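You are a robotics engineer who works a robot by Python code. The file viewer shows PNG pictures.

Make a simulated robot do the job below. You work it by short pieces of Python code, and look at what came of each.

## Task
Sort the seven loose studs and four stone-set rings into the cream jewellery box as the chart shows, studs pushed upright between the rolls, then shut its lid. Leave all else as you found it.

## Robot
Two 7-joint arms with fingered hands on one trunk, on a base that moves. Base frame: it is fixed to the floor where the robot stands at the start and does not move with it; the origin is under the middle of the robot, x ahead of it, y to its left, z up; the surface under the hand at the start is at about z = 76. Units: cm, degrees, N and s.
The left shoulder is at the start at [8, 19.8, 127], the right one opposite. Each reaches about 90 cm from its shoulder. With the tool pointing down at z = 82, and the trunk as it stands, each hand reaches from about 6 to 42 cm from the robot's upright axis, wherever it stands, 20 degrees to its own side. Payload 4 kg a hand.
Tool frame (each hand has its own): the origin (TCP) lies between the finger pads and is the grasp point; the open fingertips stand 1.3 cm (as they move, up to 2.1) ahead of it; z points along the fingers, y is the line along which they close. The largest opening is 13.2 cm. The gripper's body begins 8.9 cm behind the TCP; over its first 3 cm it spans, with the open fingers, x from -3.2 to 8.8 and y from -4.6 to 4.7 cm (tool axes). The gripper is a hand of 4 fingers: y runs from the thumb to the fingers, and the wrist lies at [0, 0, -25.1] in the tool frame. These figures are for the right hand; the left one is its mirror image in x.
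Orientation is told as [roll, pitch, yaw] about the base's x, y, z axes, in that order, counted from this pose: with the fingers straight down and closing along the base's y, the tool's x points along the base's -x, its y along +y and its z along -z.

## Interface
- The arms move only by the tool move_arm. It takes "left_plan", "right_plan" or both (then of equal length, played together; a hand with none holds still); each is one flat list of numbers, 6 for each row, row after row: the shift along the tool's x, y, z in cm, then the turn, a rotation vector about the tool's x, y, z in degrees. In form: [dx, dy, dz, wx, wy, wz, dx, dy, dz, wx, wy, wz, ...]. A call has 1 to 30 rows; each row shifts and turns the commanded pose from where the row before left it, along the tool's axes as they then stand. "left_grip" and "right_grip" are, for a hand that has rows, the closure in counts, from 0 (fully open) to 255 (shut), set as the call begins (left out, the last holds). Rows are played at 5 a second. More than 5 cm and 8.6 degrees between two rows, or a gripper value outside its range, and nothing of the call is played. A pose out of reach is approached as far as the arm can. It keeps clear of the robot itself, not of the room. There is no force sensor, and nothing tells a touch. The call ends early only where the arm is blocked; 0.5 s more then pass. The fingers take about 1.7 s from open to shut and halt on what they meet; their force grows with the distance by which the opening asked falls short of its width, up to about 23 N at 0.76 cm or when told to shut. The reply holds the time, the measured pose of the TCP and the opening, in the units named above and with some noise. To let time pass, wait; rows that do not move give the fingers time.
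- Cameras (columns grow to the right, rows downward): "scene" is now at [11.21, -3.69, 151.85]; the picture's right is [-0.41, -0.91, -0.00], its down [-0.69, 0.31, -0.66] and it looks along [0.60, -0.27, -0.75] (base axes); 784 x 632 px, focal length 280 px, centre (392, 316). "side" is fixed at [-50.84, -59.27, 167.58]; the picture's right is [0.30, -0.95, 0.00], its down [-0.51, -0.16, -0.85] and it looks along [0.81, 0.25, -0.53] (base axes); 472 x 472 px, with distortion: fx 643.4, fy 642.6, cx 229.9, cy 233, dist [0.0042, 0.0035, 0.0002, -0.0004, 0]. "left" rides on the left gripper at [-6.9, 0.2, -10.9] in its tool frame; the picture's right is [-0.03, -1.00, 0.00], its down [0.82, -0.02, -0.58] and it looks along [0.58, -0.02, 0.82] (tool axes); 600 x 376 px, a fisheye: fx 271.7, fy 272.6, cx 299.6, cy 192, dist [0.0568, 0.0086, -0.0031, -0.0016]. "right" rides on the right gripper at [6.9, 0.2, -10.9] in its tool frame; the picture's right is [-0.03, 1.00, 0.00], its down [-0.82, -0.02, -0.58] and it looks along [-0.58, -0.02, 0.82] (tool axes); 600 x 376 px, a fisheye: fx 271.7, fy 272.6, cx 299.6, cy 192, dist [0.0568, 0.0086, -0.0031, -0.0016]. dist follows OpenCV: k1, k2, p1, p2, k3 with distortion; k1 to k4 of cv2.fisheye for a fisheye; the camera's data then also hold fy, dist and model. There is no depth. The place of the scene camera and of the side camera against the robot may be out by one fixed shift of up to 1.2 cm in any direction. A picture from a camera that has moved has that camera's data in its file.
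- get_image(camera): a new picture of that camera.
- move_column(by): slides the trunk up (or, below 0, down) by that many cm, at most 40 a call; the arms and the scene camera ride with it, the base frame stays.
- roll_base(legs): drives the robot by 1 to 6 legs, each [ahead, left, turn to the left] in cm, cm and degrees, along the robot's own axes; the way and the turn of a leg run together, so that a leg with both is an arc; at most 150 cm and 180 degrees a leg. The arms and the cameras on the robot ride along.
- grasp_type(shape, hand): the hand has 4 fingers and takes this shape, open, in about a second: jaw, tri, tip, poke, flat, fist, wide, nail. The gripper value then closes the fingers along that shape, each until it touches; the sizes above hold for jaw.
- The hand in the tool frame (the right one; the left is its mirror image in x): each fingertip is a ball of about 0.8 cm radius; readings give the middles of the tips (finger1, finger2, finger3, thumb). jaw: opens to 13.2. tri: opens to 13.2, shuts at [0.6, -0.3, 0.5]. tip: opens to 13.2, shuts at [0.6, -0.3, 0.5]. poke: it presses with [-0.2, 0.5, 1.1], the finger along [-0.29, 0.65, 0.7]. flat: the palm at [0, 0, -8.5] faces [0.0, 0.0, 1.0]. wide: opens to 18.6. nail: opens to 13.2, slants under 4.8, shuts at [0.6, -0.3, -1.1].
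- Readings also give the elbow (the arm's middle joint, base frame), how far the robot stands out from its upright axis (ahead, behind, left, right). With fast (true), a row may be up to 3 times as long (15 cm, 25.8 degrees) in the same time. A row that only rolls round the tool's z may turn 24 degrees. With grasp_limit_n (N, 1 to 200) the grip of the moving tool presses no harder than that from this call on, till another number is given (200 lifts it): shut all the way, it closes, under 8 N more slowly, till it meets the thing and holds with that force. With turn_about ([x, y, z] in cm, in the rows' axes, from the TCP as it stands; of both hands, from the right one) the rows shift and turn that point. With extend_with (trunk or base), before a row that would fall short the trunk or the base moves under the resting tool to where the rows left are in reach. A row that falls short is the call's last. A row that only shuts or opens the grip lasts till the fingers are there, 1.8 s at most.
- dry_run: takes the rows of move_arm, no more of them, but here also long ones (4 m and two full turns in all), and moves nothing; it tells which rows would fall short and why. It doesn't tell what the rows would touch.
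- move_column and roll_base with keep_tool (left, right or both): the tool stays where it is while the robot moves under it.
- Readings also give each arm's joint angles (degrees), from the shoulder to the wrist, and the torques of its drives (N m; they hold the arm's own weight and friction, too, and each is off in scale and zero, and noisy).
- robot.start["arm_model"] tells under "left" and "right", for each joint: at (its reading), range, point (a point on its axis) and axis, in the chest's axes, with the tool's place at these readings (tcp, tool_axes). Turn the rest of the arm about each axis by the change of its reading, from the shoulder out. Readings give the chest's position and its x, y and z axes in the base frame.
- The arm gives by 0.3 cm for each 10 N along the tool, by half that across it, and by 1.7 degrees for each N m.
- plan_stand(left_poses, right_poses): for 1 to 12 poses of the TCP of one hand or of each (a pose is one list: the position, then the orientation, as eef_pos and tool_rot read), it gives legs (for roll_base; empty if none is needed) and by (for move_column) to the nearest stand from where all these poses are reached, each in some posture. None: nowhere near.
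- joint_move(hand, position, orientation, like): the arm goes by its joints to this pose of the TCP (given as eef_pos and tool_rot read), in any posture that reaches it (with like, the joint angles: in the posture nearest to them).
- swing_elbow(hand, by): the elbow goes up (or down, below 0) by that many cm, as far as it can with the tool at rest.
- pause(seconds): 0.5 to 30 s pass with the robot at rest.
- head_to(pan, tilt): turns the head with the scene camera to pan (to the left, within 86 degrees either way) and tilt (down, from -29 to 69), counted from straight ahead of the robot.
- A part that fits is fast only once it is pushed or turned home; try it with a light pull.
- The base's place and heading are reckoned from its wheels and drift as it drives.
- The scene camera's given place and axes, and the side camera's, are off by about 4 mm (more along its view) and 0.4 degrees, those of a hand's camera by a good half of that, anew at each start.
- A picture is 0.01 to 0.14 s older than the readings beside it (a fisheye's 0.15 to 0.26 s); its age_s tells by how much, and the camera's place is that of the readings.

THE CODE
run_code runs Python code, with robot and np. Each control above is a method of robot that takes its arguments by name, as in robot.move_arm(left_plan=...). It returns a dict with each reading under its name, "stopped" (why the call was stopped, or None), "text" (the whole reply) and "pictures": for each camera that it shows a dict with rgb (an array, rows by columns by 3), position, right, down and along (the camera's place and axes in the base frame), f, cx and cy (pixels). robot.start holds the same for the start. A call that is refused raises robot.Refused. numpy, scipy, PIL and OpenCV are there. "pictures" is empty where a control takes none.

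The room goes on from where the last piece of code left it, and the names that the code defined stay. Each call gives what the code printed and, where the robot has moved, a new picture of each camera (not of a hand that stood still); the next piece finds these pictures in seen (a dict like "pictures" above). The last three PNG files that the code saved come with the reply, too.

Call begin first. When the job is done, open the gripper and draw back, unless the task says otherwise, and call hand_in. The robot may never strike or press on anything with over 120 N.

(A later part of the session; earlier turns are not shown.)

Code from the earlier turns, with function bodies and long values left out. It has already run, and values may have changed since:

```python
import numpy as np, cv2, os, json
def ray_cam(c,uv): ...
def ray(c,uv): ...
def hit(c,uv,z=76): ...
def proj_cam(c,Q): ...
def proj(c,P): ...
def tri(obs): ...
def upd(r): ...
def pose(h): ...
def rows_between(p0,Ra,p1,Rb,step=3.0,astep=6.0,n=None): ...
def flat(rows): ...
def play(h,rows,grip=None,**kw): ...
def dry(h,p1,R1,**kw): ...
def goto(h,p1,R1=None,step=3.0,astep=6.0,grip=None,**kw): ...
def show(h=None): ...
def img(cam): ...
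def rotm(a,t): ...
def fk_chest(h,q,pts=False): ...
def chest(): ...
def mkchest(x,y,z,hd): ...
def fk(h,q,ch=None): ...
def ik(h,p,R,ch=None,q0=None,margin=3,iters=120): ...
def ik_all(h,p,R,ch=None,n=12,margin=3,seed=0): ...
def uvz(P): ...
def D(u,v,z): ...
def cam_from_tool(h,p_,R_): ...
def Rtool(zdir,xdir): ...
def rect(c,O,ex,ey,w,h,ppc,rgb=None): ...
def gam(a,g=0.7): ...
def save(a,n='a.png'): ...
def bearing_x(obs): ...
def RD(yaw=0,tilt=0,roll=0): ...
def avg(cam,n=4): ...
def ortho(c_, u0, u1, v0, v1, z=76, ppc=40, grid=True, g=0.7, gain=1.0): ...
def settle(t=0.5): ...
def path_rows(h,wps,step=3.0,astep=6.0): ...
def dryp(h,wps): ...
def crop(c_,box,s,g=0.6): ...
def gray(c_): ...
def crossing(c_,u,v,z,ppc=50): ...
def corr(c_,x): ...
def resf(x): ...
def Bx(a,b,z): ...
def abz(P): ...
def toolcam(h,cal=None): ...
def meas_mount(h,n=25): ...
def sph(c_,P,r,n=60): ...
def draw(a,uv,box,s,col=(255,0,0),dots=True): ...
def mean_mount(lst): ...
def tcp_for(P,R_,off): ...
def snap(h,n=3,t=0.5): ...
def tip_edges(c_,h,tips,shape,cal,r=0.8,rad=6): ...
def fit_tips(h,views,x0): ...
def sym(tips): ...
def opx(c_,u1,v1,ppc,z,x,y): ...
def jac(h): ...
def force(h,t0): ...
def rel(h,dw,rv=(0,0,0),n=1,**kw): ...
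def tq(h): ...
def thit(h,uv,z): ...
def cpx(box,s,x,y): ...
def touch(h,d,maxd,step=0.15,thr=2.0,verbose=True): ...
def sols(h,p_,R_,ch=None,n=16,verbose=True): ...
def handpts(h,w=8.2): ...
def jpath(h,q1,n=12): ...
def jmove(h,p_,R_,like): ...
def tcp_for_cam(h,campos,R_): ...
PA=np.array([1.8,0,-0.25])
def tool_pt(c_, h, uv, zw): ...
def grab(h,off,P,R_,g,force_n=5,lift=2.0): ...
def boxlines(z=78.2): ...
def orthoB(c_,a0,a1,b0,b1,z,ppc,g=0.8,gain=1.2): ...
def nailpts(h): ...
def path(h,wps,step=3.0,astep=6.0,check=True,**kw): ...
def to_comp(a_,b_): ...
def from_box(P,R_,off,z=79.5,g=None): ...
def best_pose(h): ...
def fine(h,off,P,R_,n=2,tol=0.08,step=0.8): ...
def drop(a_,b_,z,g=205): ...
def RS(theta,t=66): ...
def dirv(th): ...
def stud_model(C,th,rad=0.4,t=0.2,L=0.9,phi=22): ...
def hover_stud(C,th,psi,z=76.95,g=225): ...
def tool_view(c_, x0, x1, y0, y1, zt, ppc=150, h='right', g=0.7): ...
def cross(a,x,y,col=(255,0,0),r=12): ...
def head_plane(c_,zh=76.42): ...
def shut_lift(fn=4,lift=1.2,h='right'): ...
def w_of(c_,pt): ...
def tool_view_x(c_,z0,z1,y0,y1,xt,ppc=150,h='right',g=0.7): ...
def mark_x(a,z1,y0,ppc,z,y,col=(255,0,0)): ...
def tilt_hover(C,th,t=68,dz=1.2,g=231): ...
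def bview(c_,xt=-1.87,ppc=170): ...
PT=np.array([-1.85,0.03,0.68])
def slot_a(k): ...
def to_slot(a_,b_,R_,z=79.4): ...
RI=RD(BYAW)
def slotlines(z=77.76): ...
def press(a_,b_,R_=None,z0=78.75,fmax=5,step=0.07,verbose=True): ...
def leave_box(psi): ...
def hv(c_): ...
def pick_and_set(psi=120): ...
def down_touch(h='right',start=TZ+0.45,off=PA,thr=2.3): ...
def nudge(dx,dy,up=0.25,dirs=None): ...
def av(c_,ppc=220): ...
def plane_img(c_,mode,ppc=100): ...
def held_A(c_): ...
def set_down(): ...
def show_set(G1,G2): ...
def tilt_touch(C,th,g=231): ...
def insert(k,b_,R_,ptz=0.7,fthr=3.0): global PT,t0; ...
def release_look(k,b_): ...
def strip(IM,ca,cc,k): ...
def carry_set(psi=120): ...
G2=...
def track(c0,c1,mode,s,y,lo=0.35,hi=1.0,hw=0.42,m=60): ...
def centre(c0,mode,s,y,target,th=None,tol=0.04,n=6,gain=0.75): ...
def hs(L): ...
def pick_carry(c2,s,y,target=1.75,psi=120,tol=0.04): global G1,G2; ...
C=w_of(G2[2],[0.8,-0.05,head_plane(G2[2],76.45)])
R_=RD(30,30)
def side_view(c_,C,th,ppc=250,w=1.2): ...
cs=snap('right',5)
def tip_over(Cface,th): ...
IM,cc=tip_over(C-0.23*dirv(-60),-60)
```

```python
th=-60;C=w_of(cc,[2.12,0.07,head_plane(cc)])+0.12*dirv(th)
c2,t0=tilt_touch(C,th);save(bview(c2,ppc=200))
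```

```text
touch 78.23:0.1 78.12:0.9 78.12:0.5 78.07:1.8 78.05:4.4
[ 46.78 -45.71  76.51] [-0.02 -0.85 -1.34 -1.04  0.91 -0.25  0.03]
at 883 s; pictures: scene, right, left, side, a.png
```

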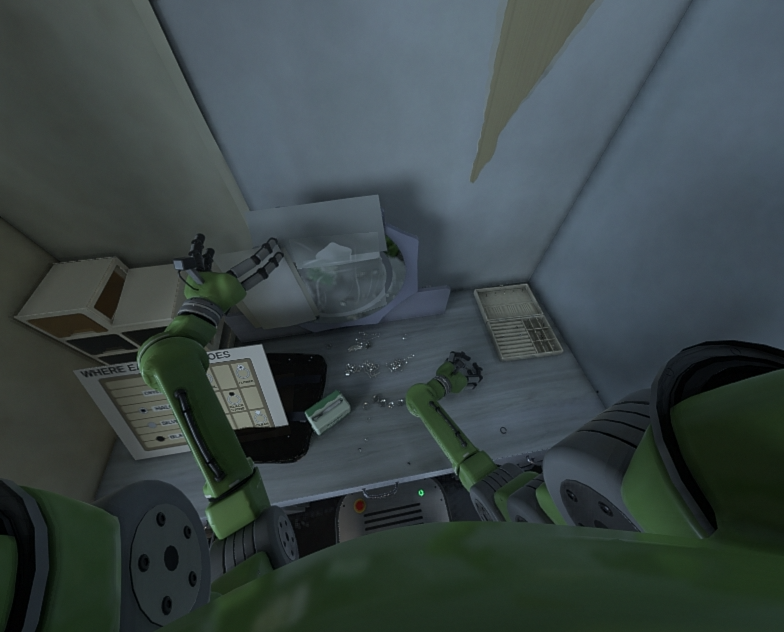

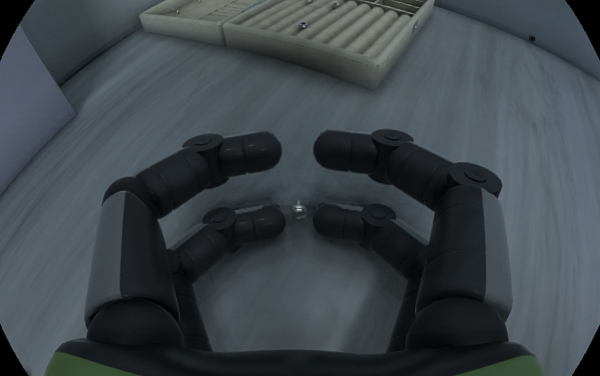

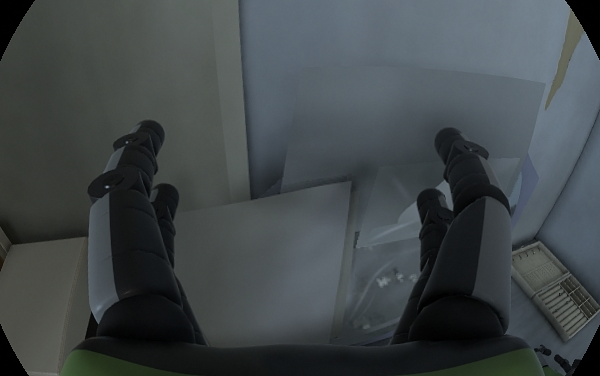

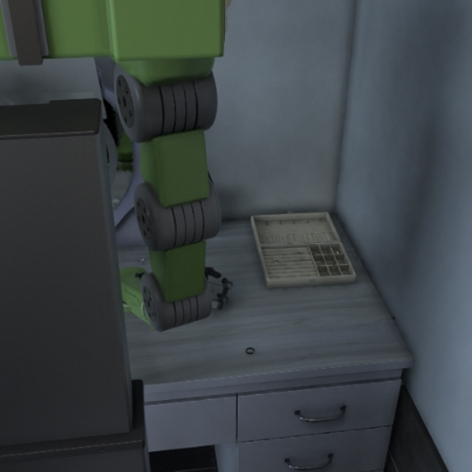

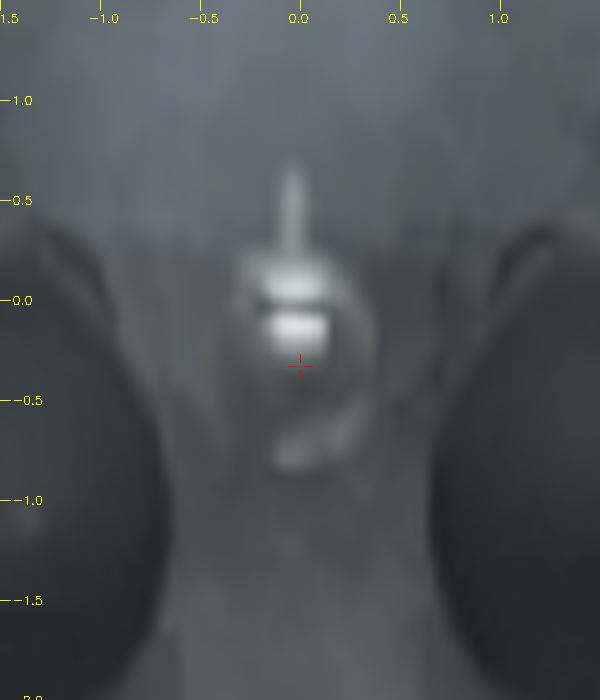

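```python
rel('right',[0,0,0.04])
G=shut_lift(4,1.5);save(hs([bview(c_,ppc=150) for c_ in G]))
```

```text
shut [[1.84, 0.59, -1.18], [-1.86, 1.04, -1.06], [-1.81, -0.92, -1.08], [1.78, -0.72, -1.23]]
lifted [[1.84, 0.59, -1.18], [-1.86, 1.04, -1.06], [-1.81, -0.92, -1.08], [1.78, -0.72, -1.23]]
at 888 s; pictures: scene, right, left, side, a.png
```

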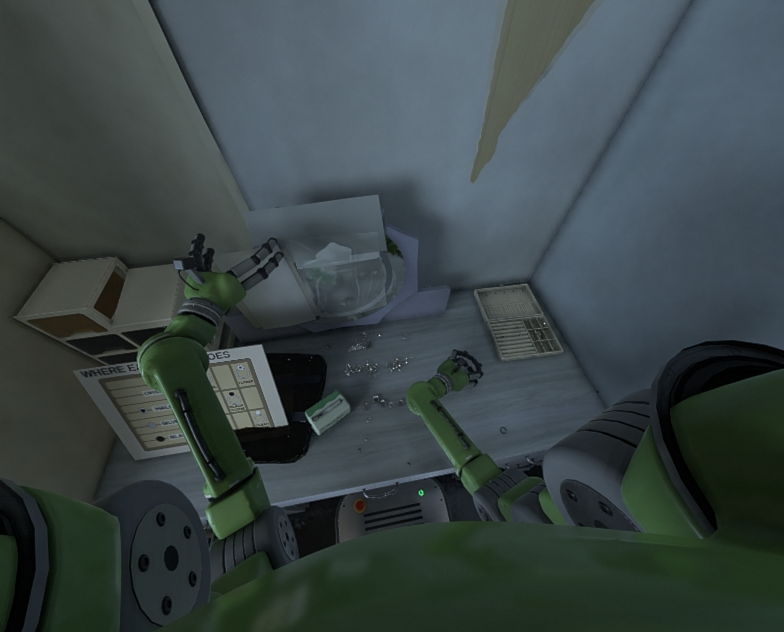

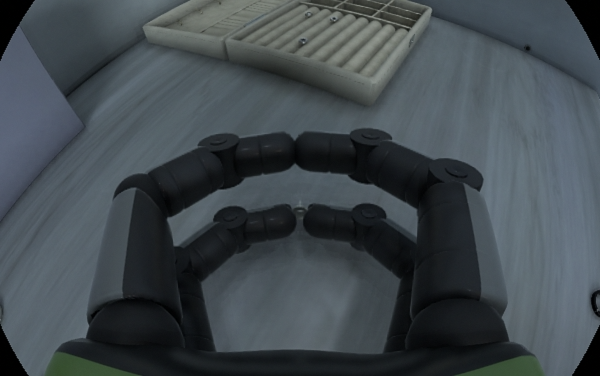

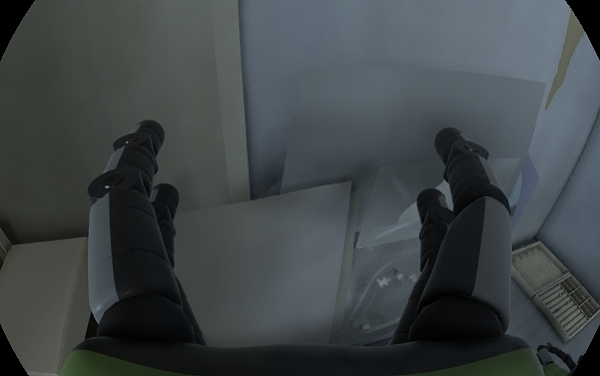

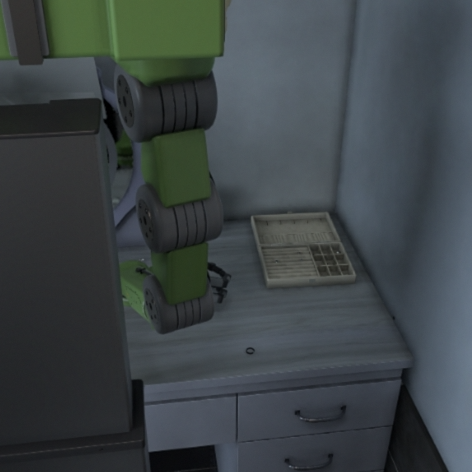

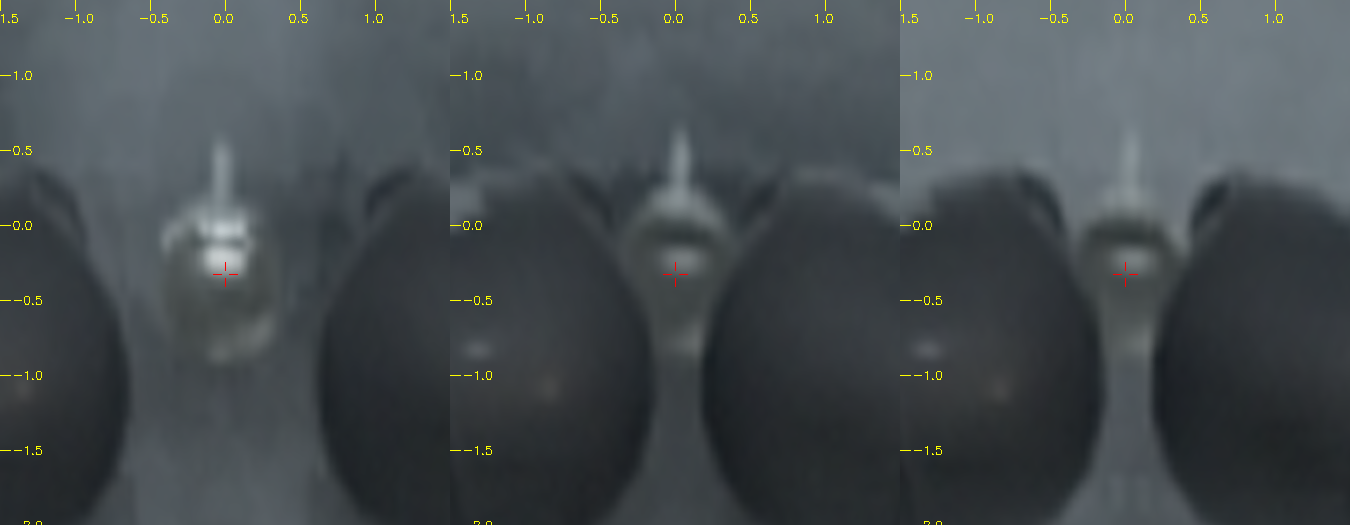

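```python
IM=insert(6,13.05,RI,0.66)
if len(IM)>1:
    q=abz(w_of(IM[-1],PT))
    if q[2]<77.3:
        ca,cc=release_look(6,13.05);strip(IM,ca,cc,5)
    else: print('shallow',q);save(bview(IM[-1]))
```

```text
[-2.21 13.04 79.21]
held [ 0.93 -0.92]
[-2.27 13.1  78.35]
0.09/78.01:0.0 0.08/77.90:0.4 0.10/77.83:0.0 0.14/77.70:0.7 -0.01/77.57:0.4 -0.07/77.32:0.6 -0.11/77.05:0.2 0.02/77.06:2.6 0.07/77.05:6.1 [ 0.93 -1.07 -0.92 -1.08]
at 926 s; pictures: scene, right, left, side, a.png
```

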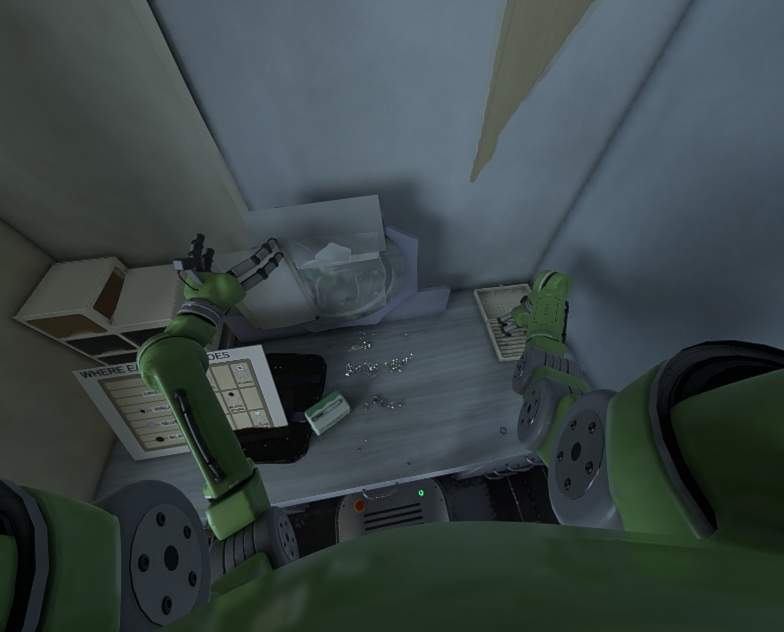

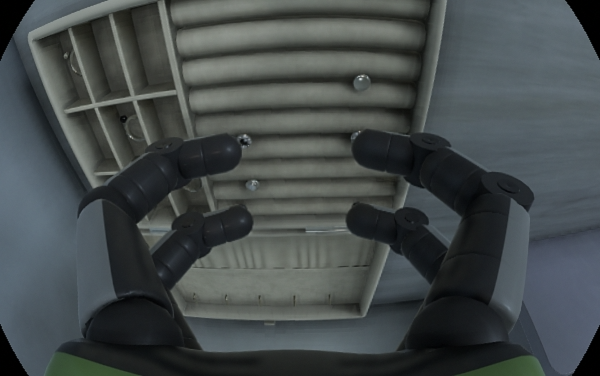

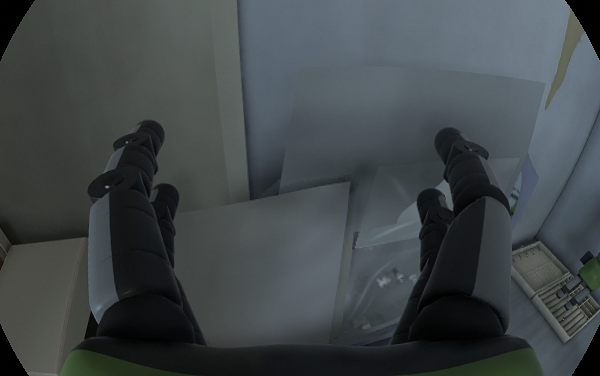

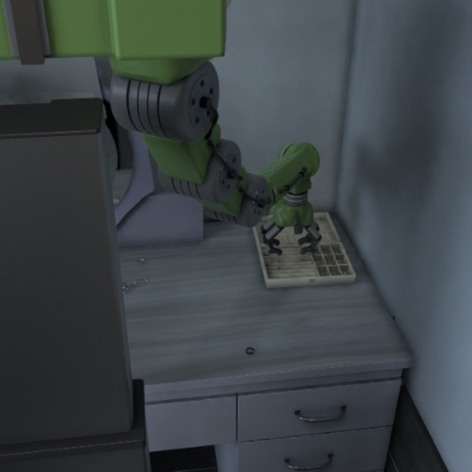

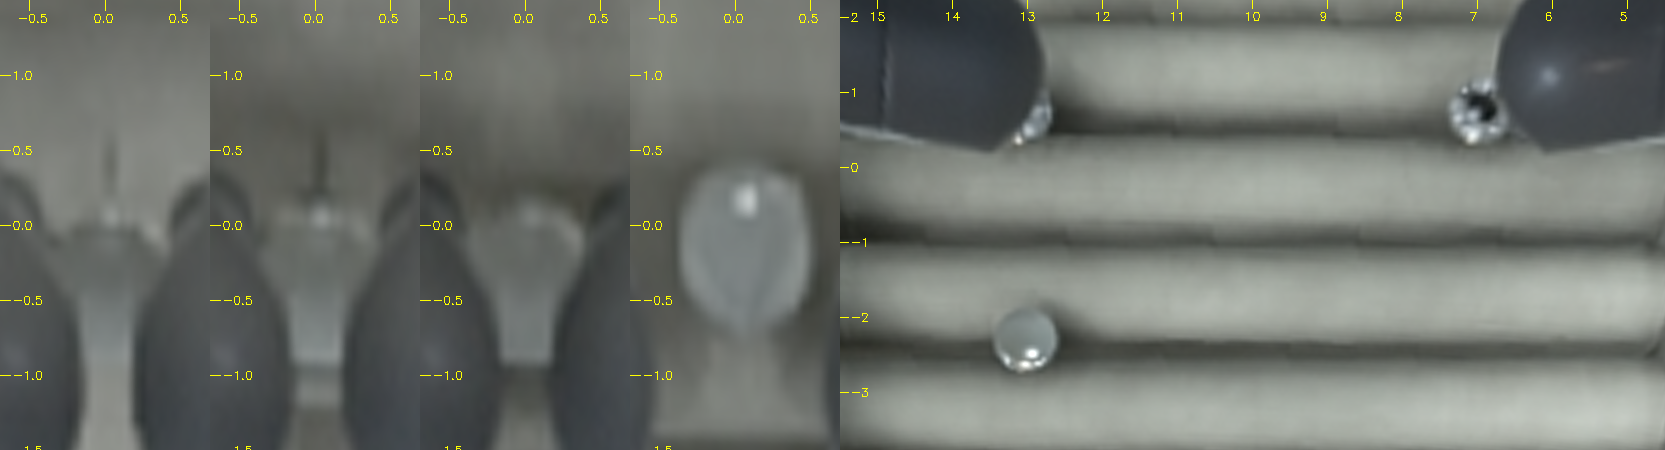

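```python
leave_box(11)
c1=hover_stud(D(28.88,-8.18,76.4),-169,11)
f,t0=down_touch();c2=snap('right',4)
save(av(c2));show('right')
```

```text
touch 76.12:0.4 76.08:-0.4 76.11:0.1 76.11:0.0 75.67:1.1 75.52:4.2
right [30.72, 5.83, 75.55] [0.3, 0.1, 36.3] w 1.58 q [-53.8, -6.7, 9.2, 87.9, 144.8, 109.8, 96.7] elb [24.73, -24.31, 104.47]
at 945 s; pictures: scene, right, left, side, a.png
```

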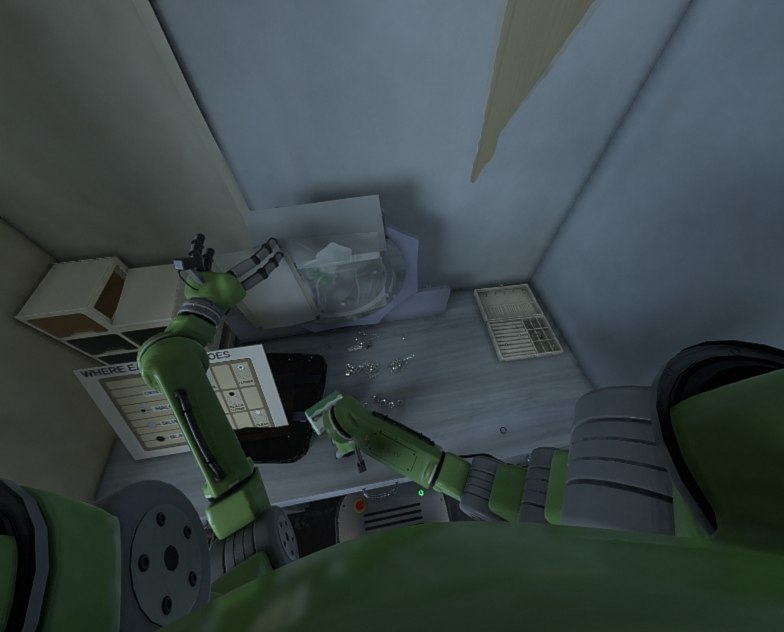

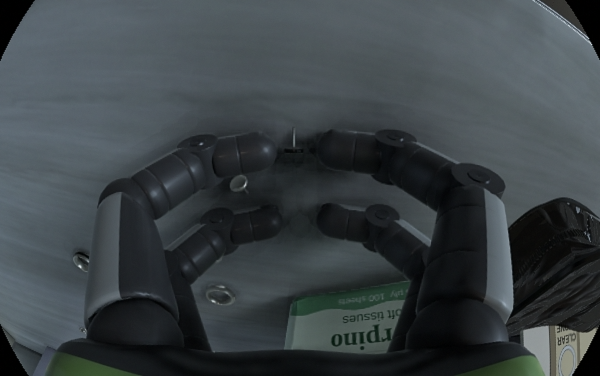

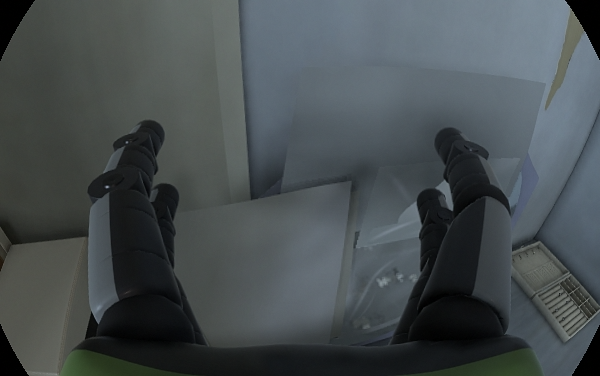

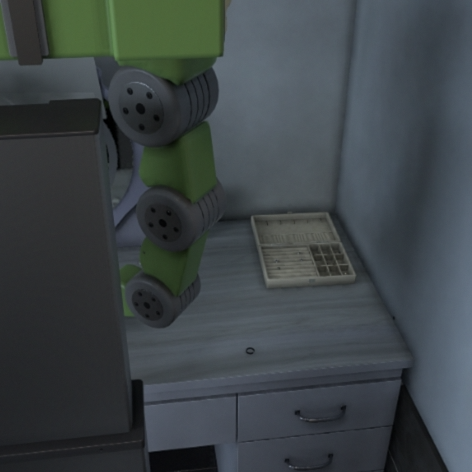

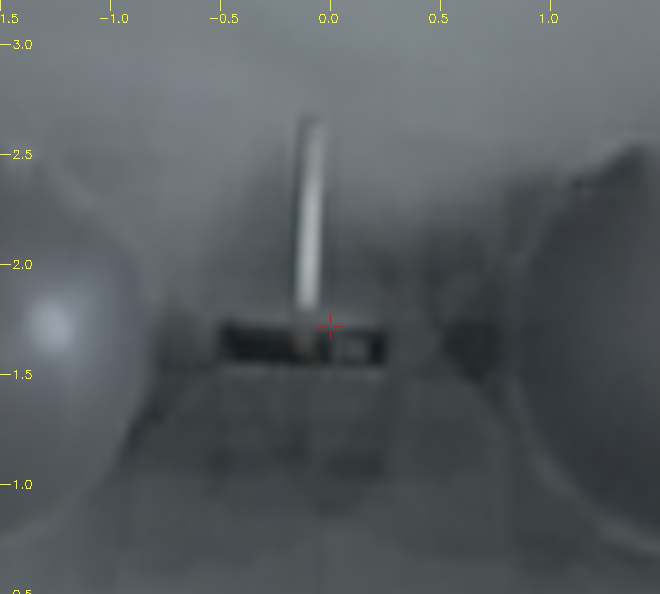

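```python
r_=pick_carry(c2,1.64,-0.12)
print(type(r_))
try:
    G1,G2=r_
except Exception as e:
    print(e)
```

```text
now 1.85 -0.02 q=0.92 F=-0.0
now 1.64 -0.06 q=0.89 F=2.6
now 1.79 0.19 q=0.87 F=3.7
now 1.64 -0.04 q=0.91 F=0.1
now 1.80 0.01 q=0.92 F=4.1
now 1.70 -0.12 q=0.95 F=2.7
now 1.84 0.03 q=0.91 F=3.3
now 1.67 0.03 q=0.88 F=1.7
not centred
<class 'NoneType'>
cannot unpack non-iterable NoneType object
at 967 s; pictures: scene, left, side, a.png
```

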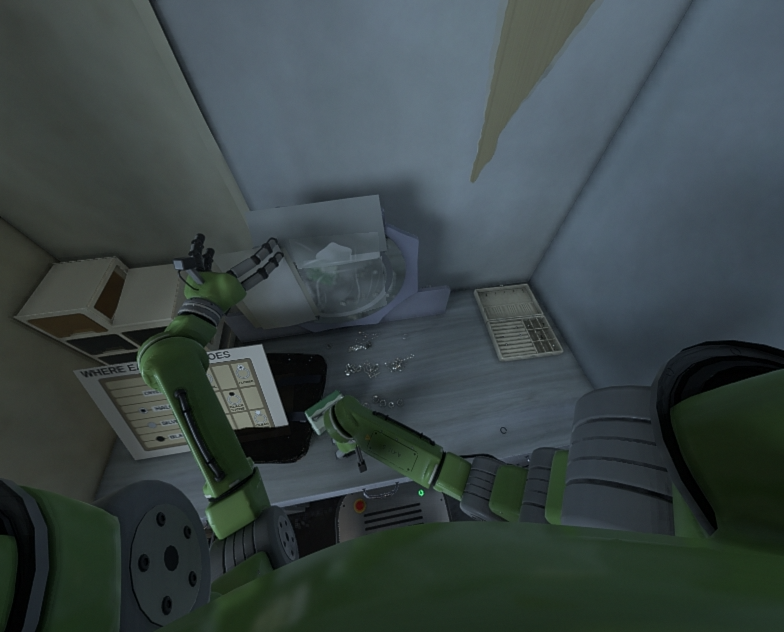

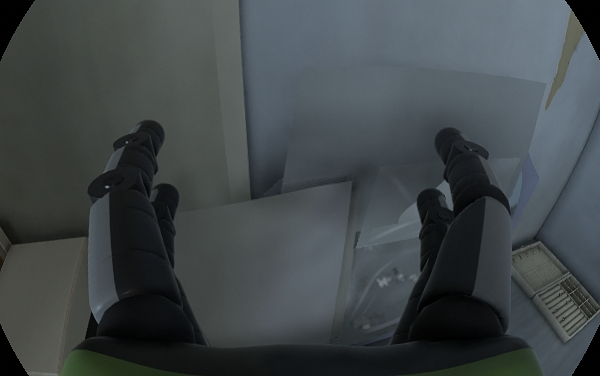

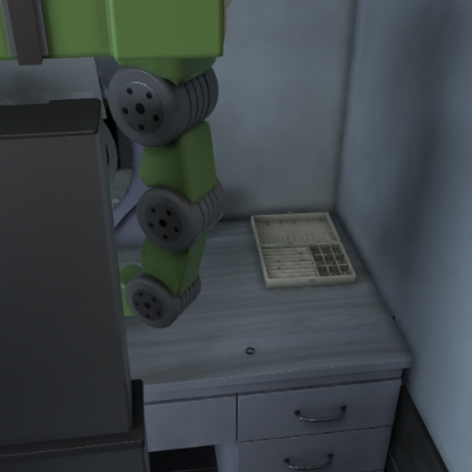

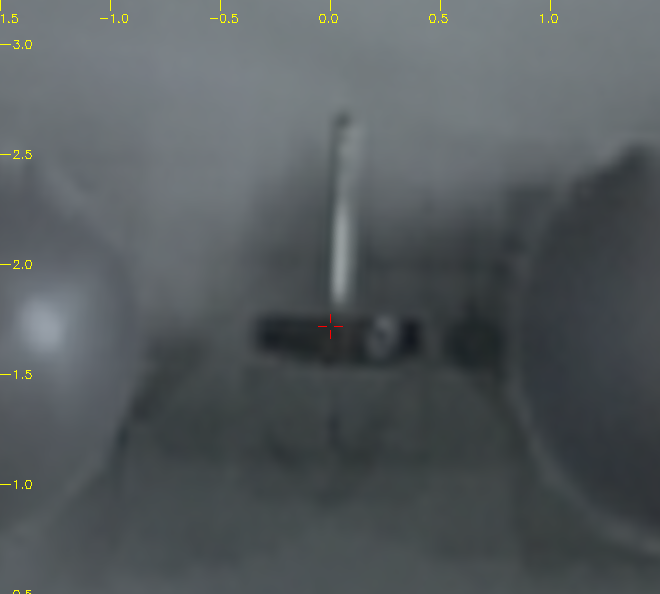

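```python
c2=snap('right',4)
pick_carry(c2,1.67,0.03,target=1.77,tol=0.08)
```

```text
now 1.72 0.01 q=0.90 F=0.0
shut [[1.85, 0.91, -1.09], [-1.83, 0.7, -1.05], [-1.82, -0.58, -1.08], [1.72, -0.98, -1.12]]
lifted [[1.85, 0.91, -1.09], [-1.83, 0.7, -1.05], [-1.82, -0.58, -1.08], [1.72, -0.98, -1.12]]
[[1.85, 0.91, -1.09], [-1.83, 0.7, -1.05], [-1.82, -0.58, -1.08], [1.72, -0.98, -1.12]]
touch 75.84:1.1 75.83:1.1 75.78:2.5
at 990 s; pictures: scene, right, left, side, a.png
```

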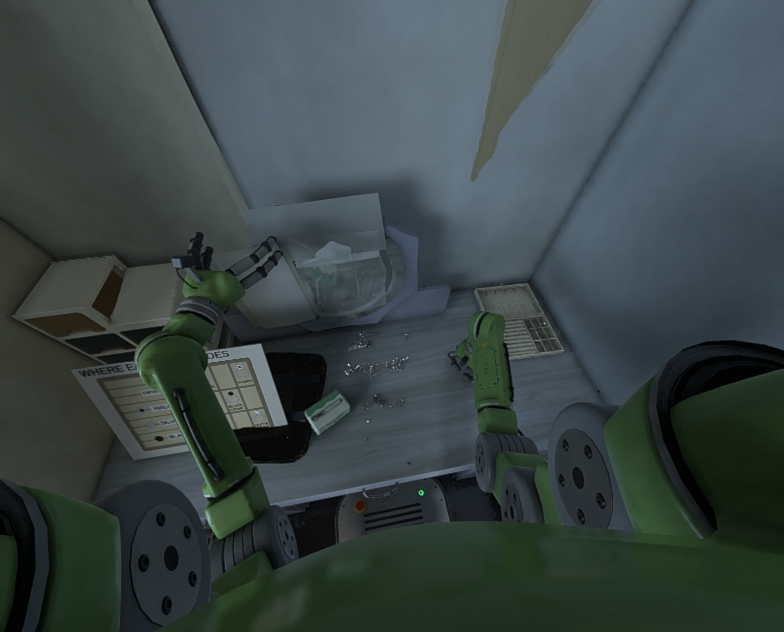

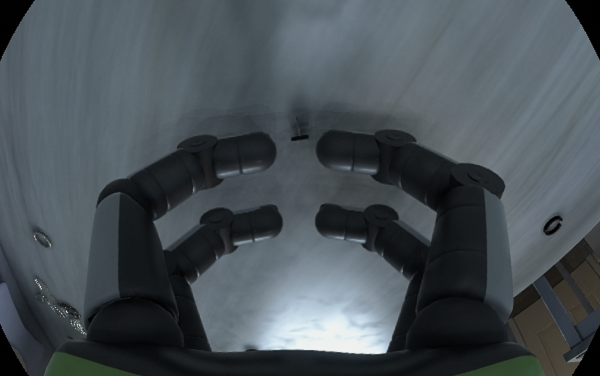

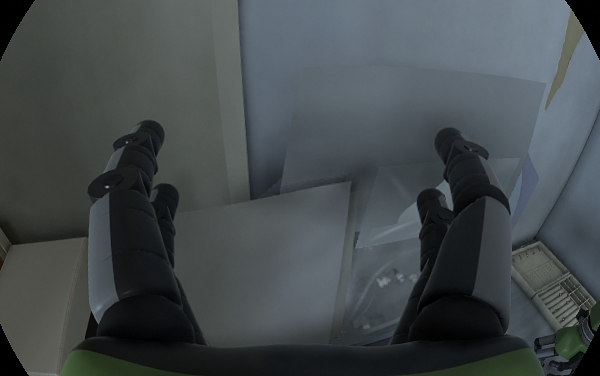

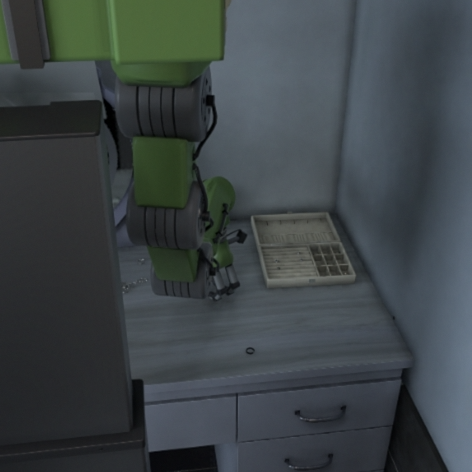

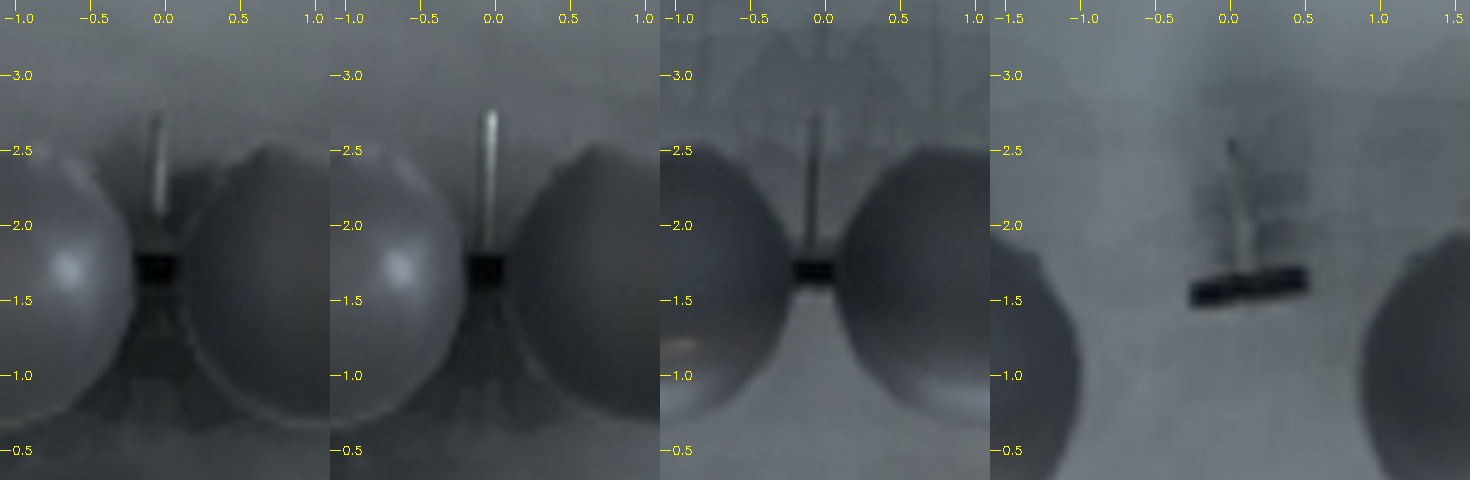

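```python
th=-52.5
C=w_of(G2[2],[1.60,0.12,head_plane(G2[2])])+0.12*dirv(th);print(uvz(C))
c2,t0=tilt_touch(C,th); save(bview(c2,ppc=200))
```

```text
[ 46.75 -46.    76.42]
touch 78.42:-0.2 78.34:0.3 78.22:0.0 78.10:0.2 78.12:0.8 78.10:2.3 78.07:3.9
[ 46.72 -46.05  76.53] [-0.   -1.04 -1.54 -1.16  0.81 -0.04  0.01]
at 1008 s; pictures: scene, right, side, a.png
```

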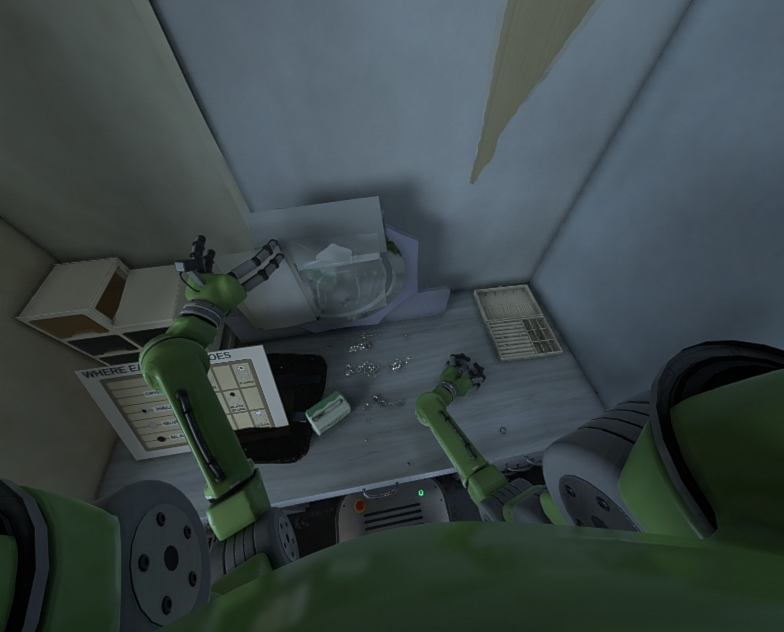

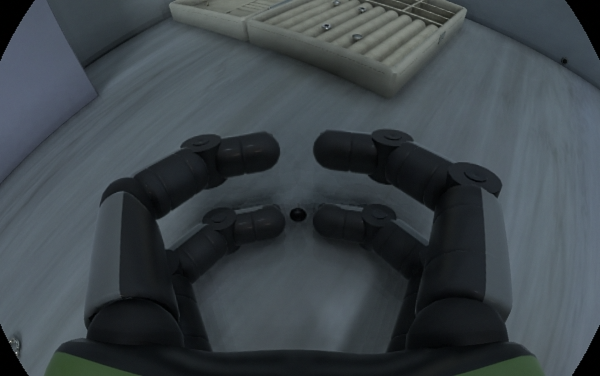

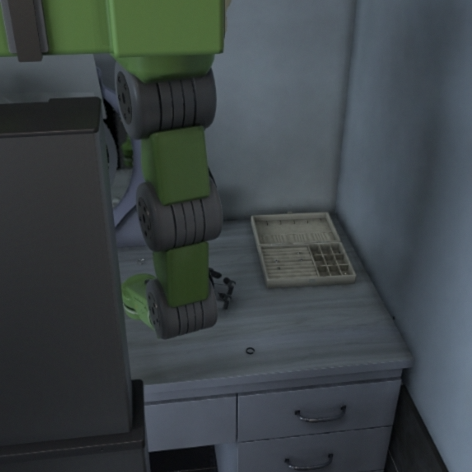

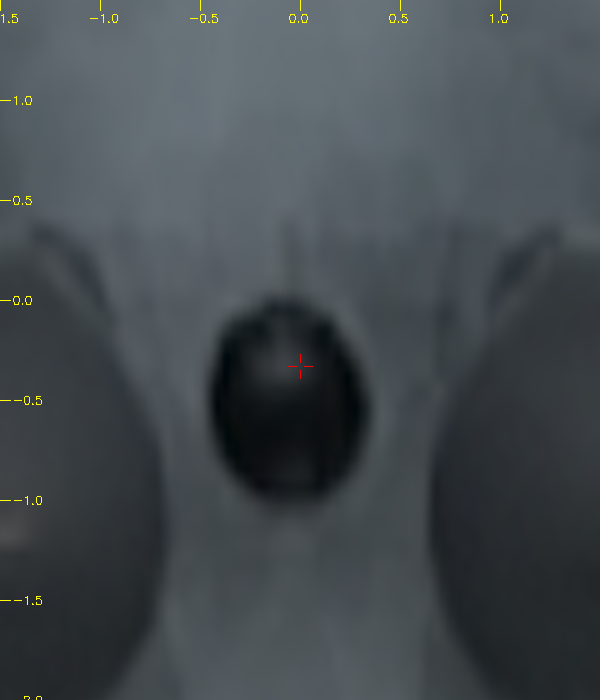

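```python
c3=centre(c2,'B',-0.51,-0.05,-0.33,th,tol=0.06);print(c3['ok']);save(bview(c3,ppc=200))
```

```text
now -0.26 -0.01 q=0.93 F=4.5
now -0.42 -0.04 q=0.96 F=0.8
now -0.29 -0.03 q=0.94 F=0.9
True
at 1017 s; pictures: scene, side, a.png
```

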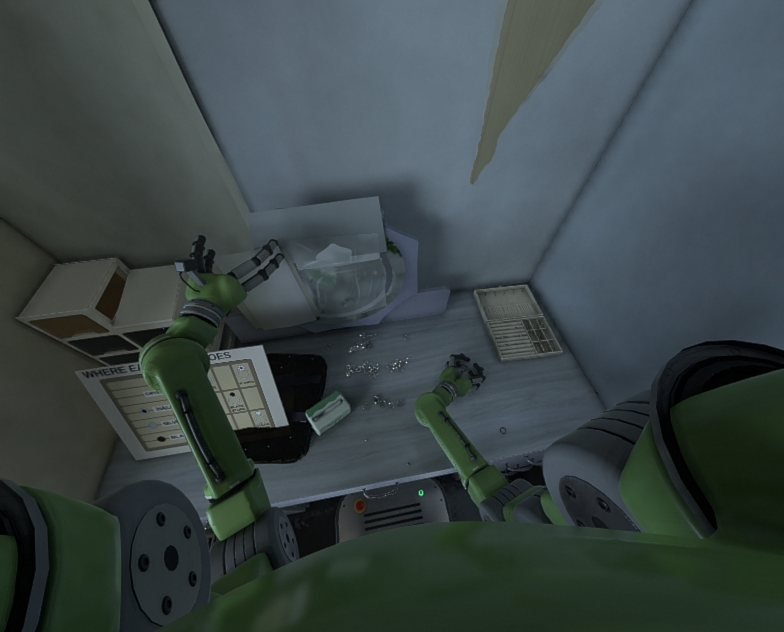

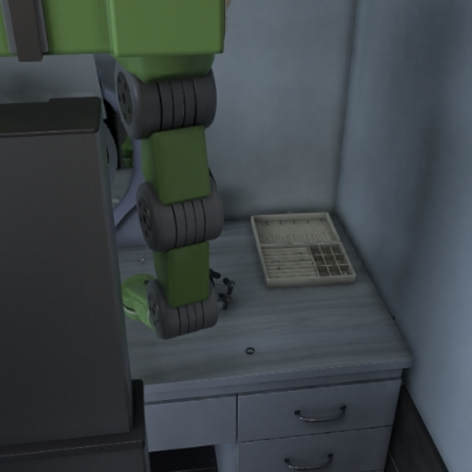

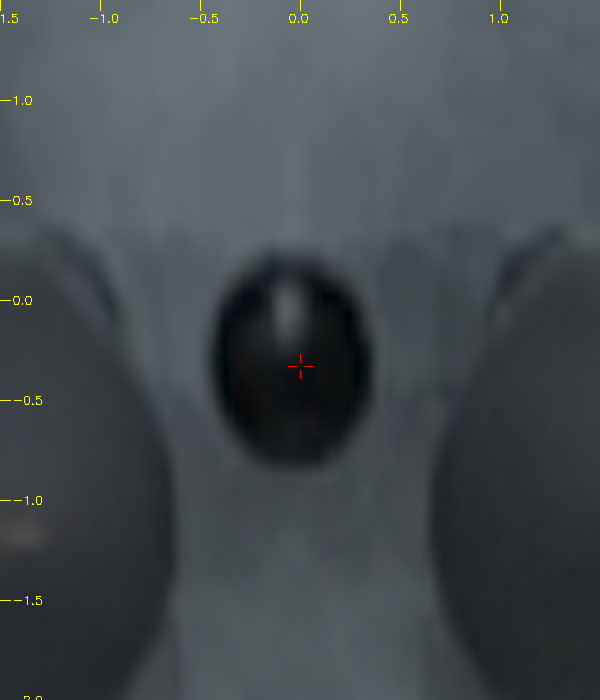

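```python
G=shut_lift(4,1.5); save(hs([bview(c_,ppc=150) for c_ in G]))
```

```text
shut [[1.73, 0.59, -1.22], [-1.82, 0.99, -1.01], [-1.73, -0.84, -1.01], [1.77, -0.64, -1.09]]
lifted [[1.73, 0.59, -1.22], [-1.82, 0.99, -1.01], [-1.73, -0.84, -1.01], [1.77, -0.64, -1.09]]
at 1022 s; pictures: scene, right, side, a.png
```

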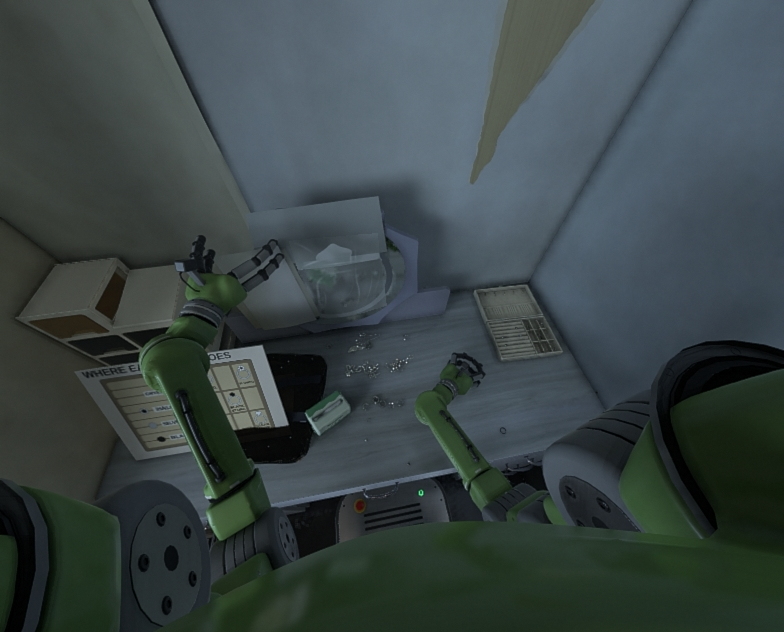

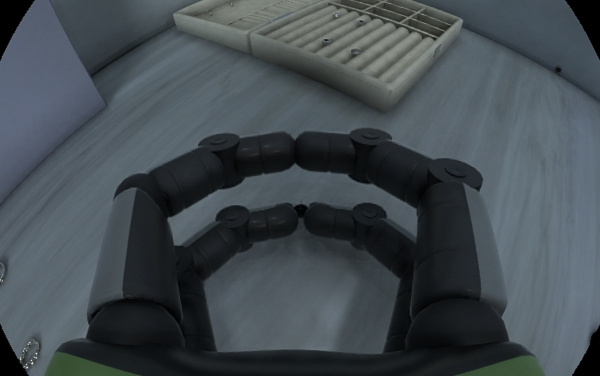

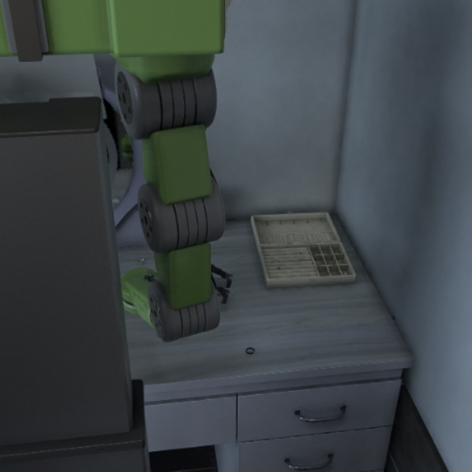

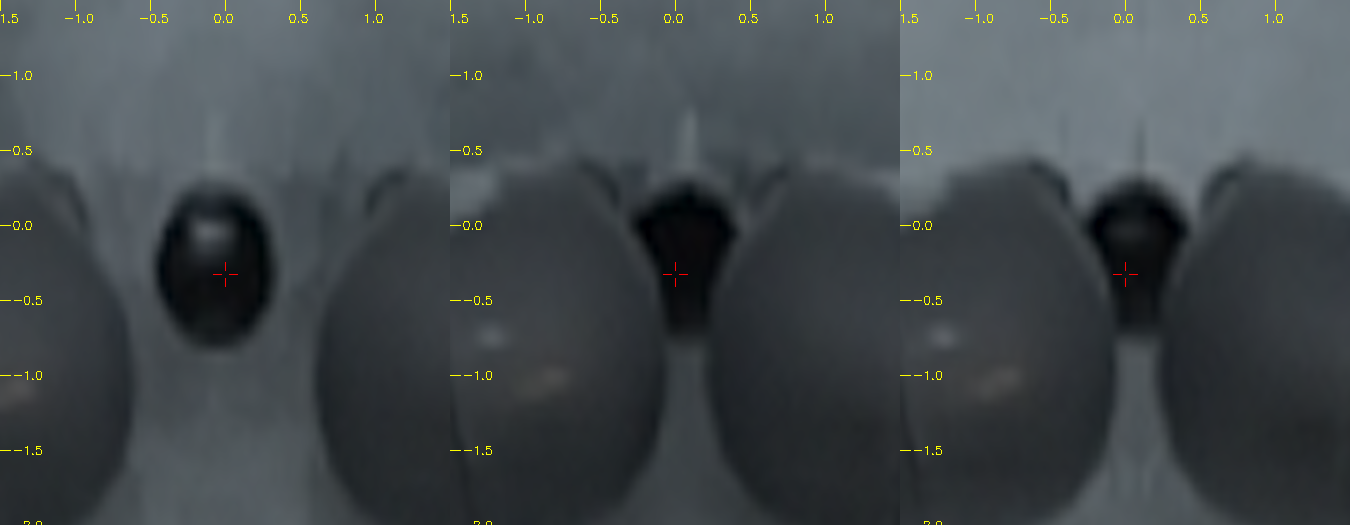

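```python
print(slot_a(8))
IM=insert(8,13.05,RI,0.75)
q=abz(w_of(IM[-1],PT));print(q)
if q[2]<77.3:
    ca,cc=release_look(8,13.05); strip(IM,ca,cc,8)
else:
    save(hs([tool_view_x(c_,-1.5,1.5,-0.7,0.7,-1.87,150,g=0.55) for c_ in IM[:7]]))
```

```text
-5.3655
[-5.24 13.06 79.34]
held [ 0.99 -0.84]
[-5.31 13.1  78.23]
0.14/78.08:0.2 0.07/77.92:0.2 0.04/77.75:0.4 0.07/77.48:0.4 0.02/77.34:0.1 -0.03/77.27:0.4 0.04/77.19:-0.3 -0.05/77.04:2.5 -0.04/77.02:4.0 [ 0.99 -1.01 -0.84 -1.01]
[-5.4  13.06 77.02]
at 1058 s; pictures: scene, right, left, side, a.png
```

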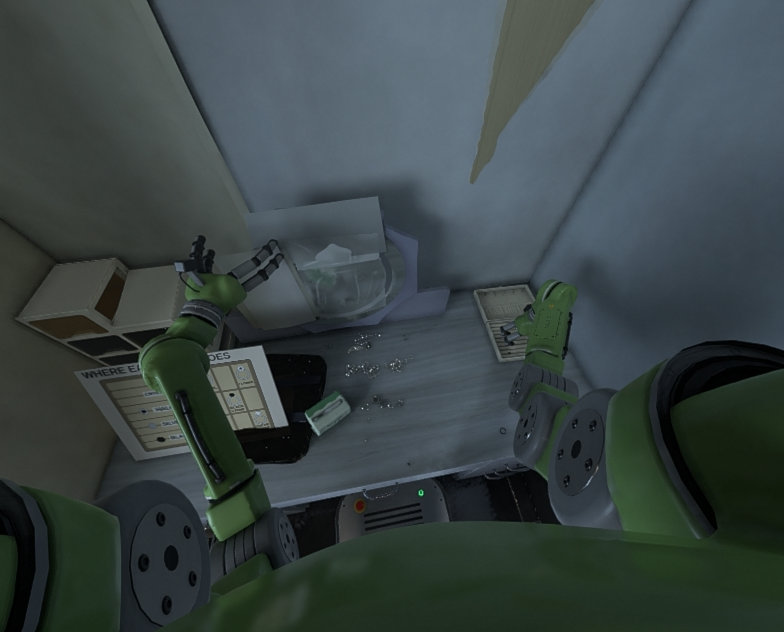

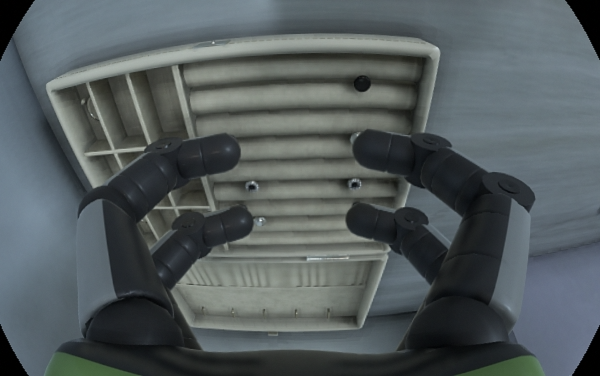

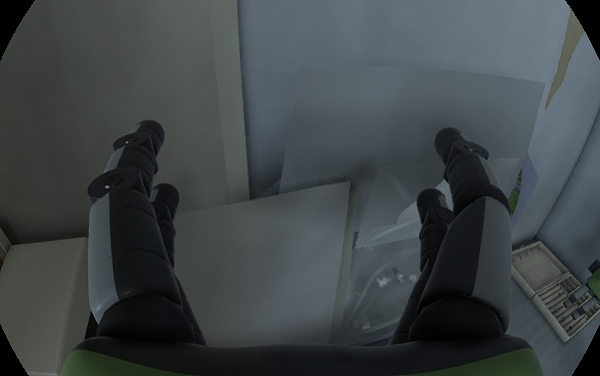

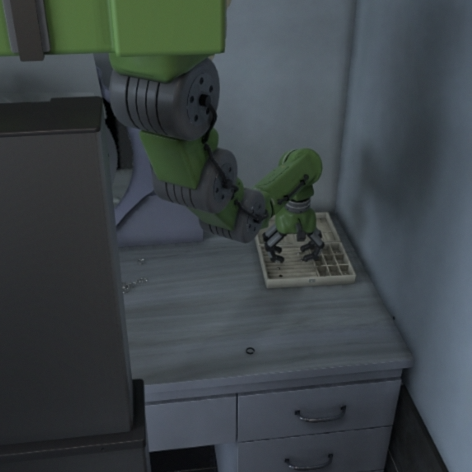

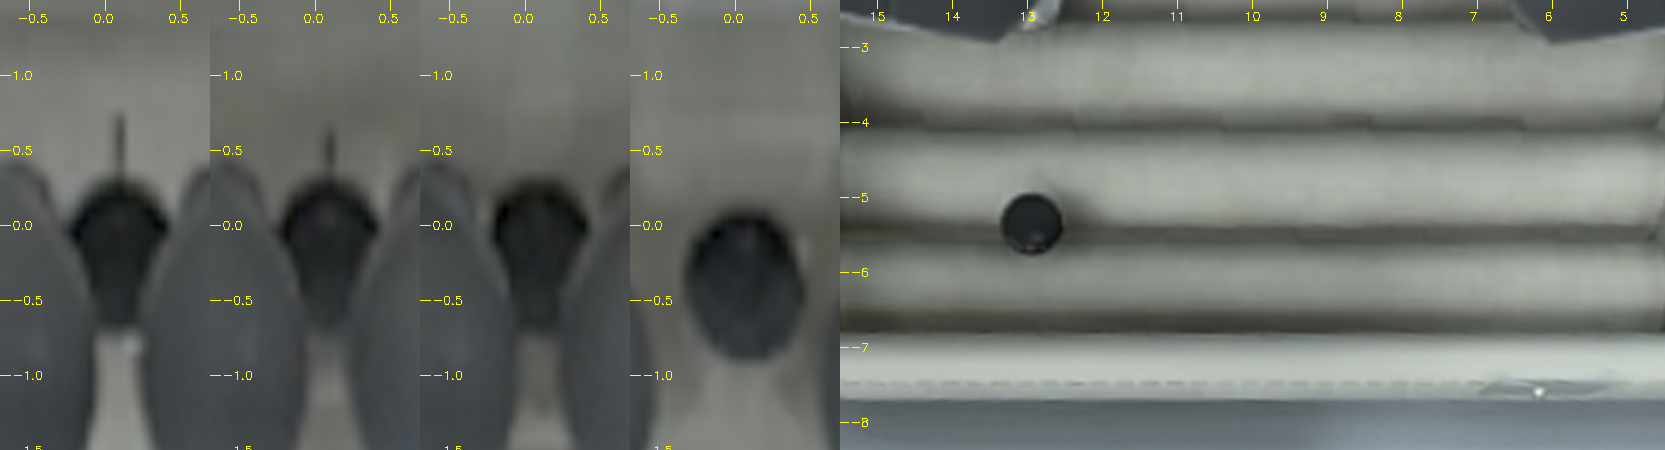

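```python
theta=32;psi=212
leave_box(psi); c1=hover_stud(D(30.9,-10.35,76.42),theta,psi); show('right')
save(hs([av(c1),ortho(c1,27,35,-14,-6,76.3,70)]))
```

```text
right [31.57, 2.3, 76.74] [0.0, 0.2, -123.1] w 1.57 q [-51.6, -22.1, 27.8, 84.0, 145.1, 108.7, -105.6] elb [24.02, -27.27, 105.99]
at 1070 s; pictures: scene, right, left, side, a.png
```

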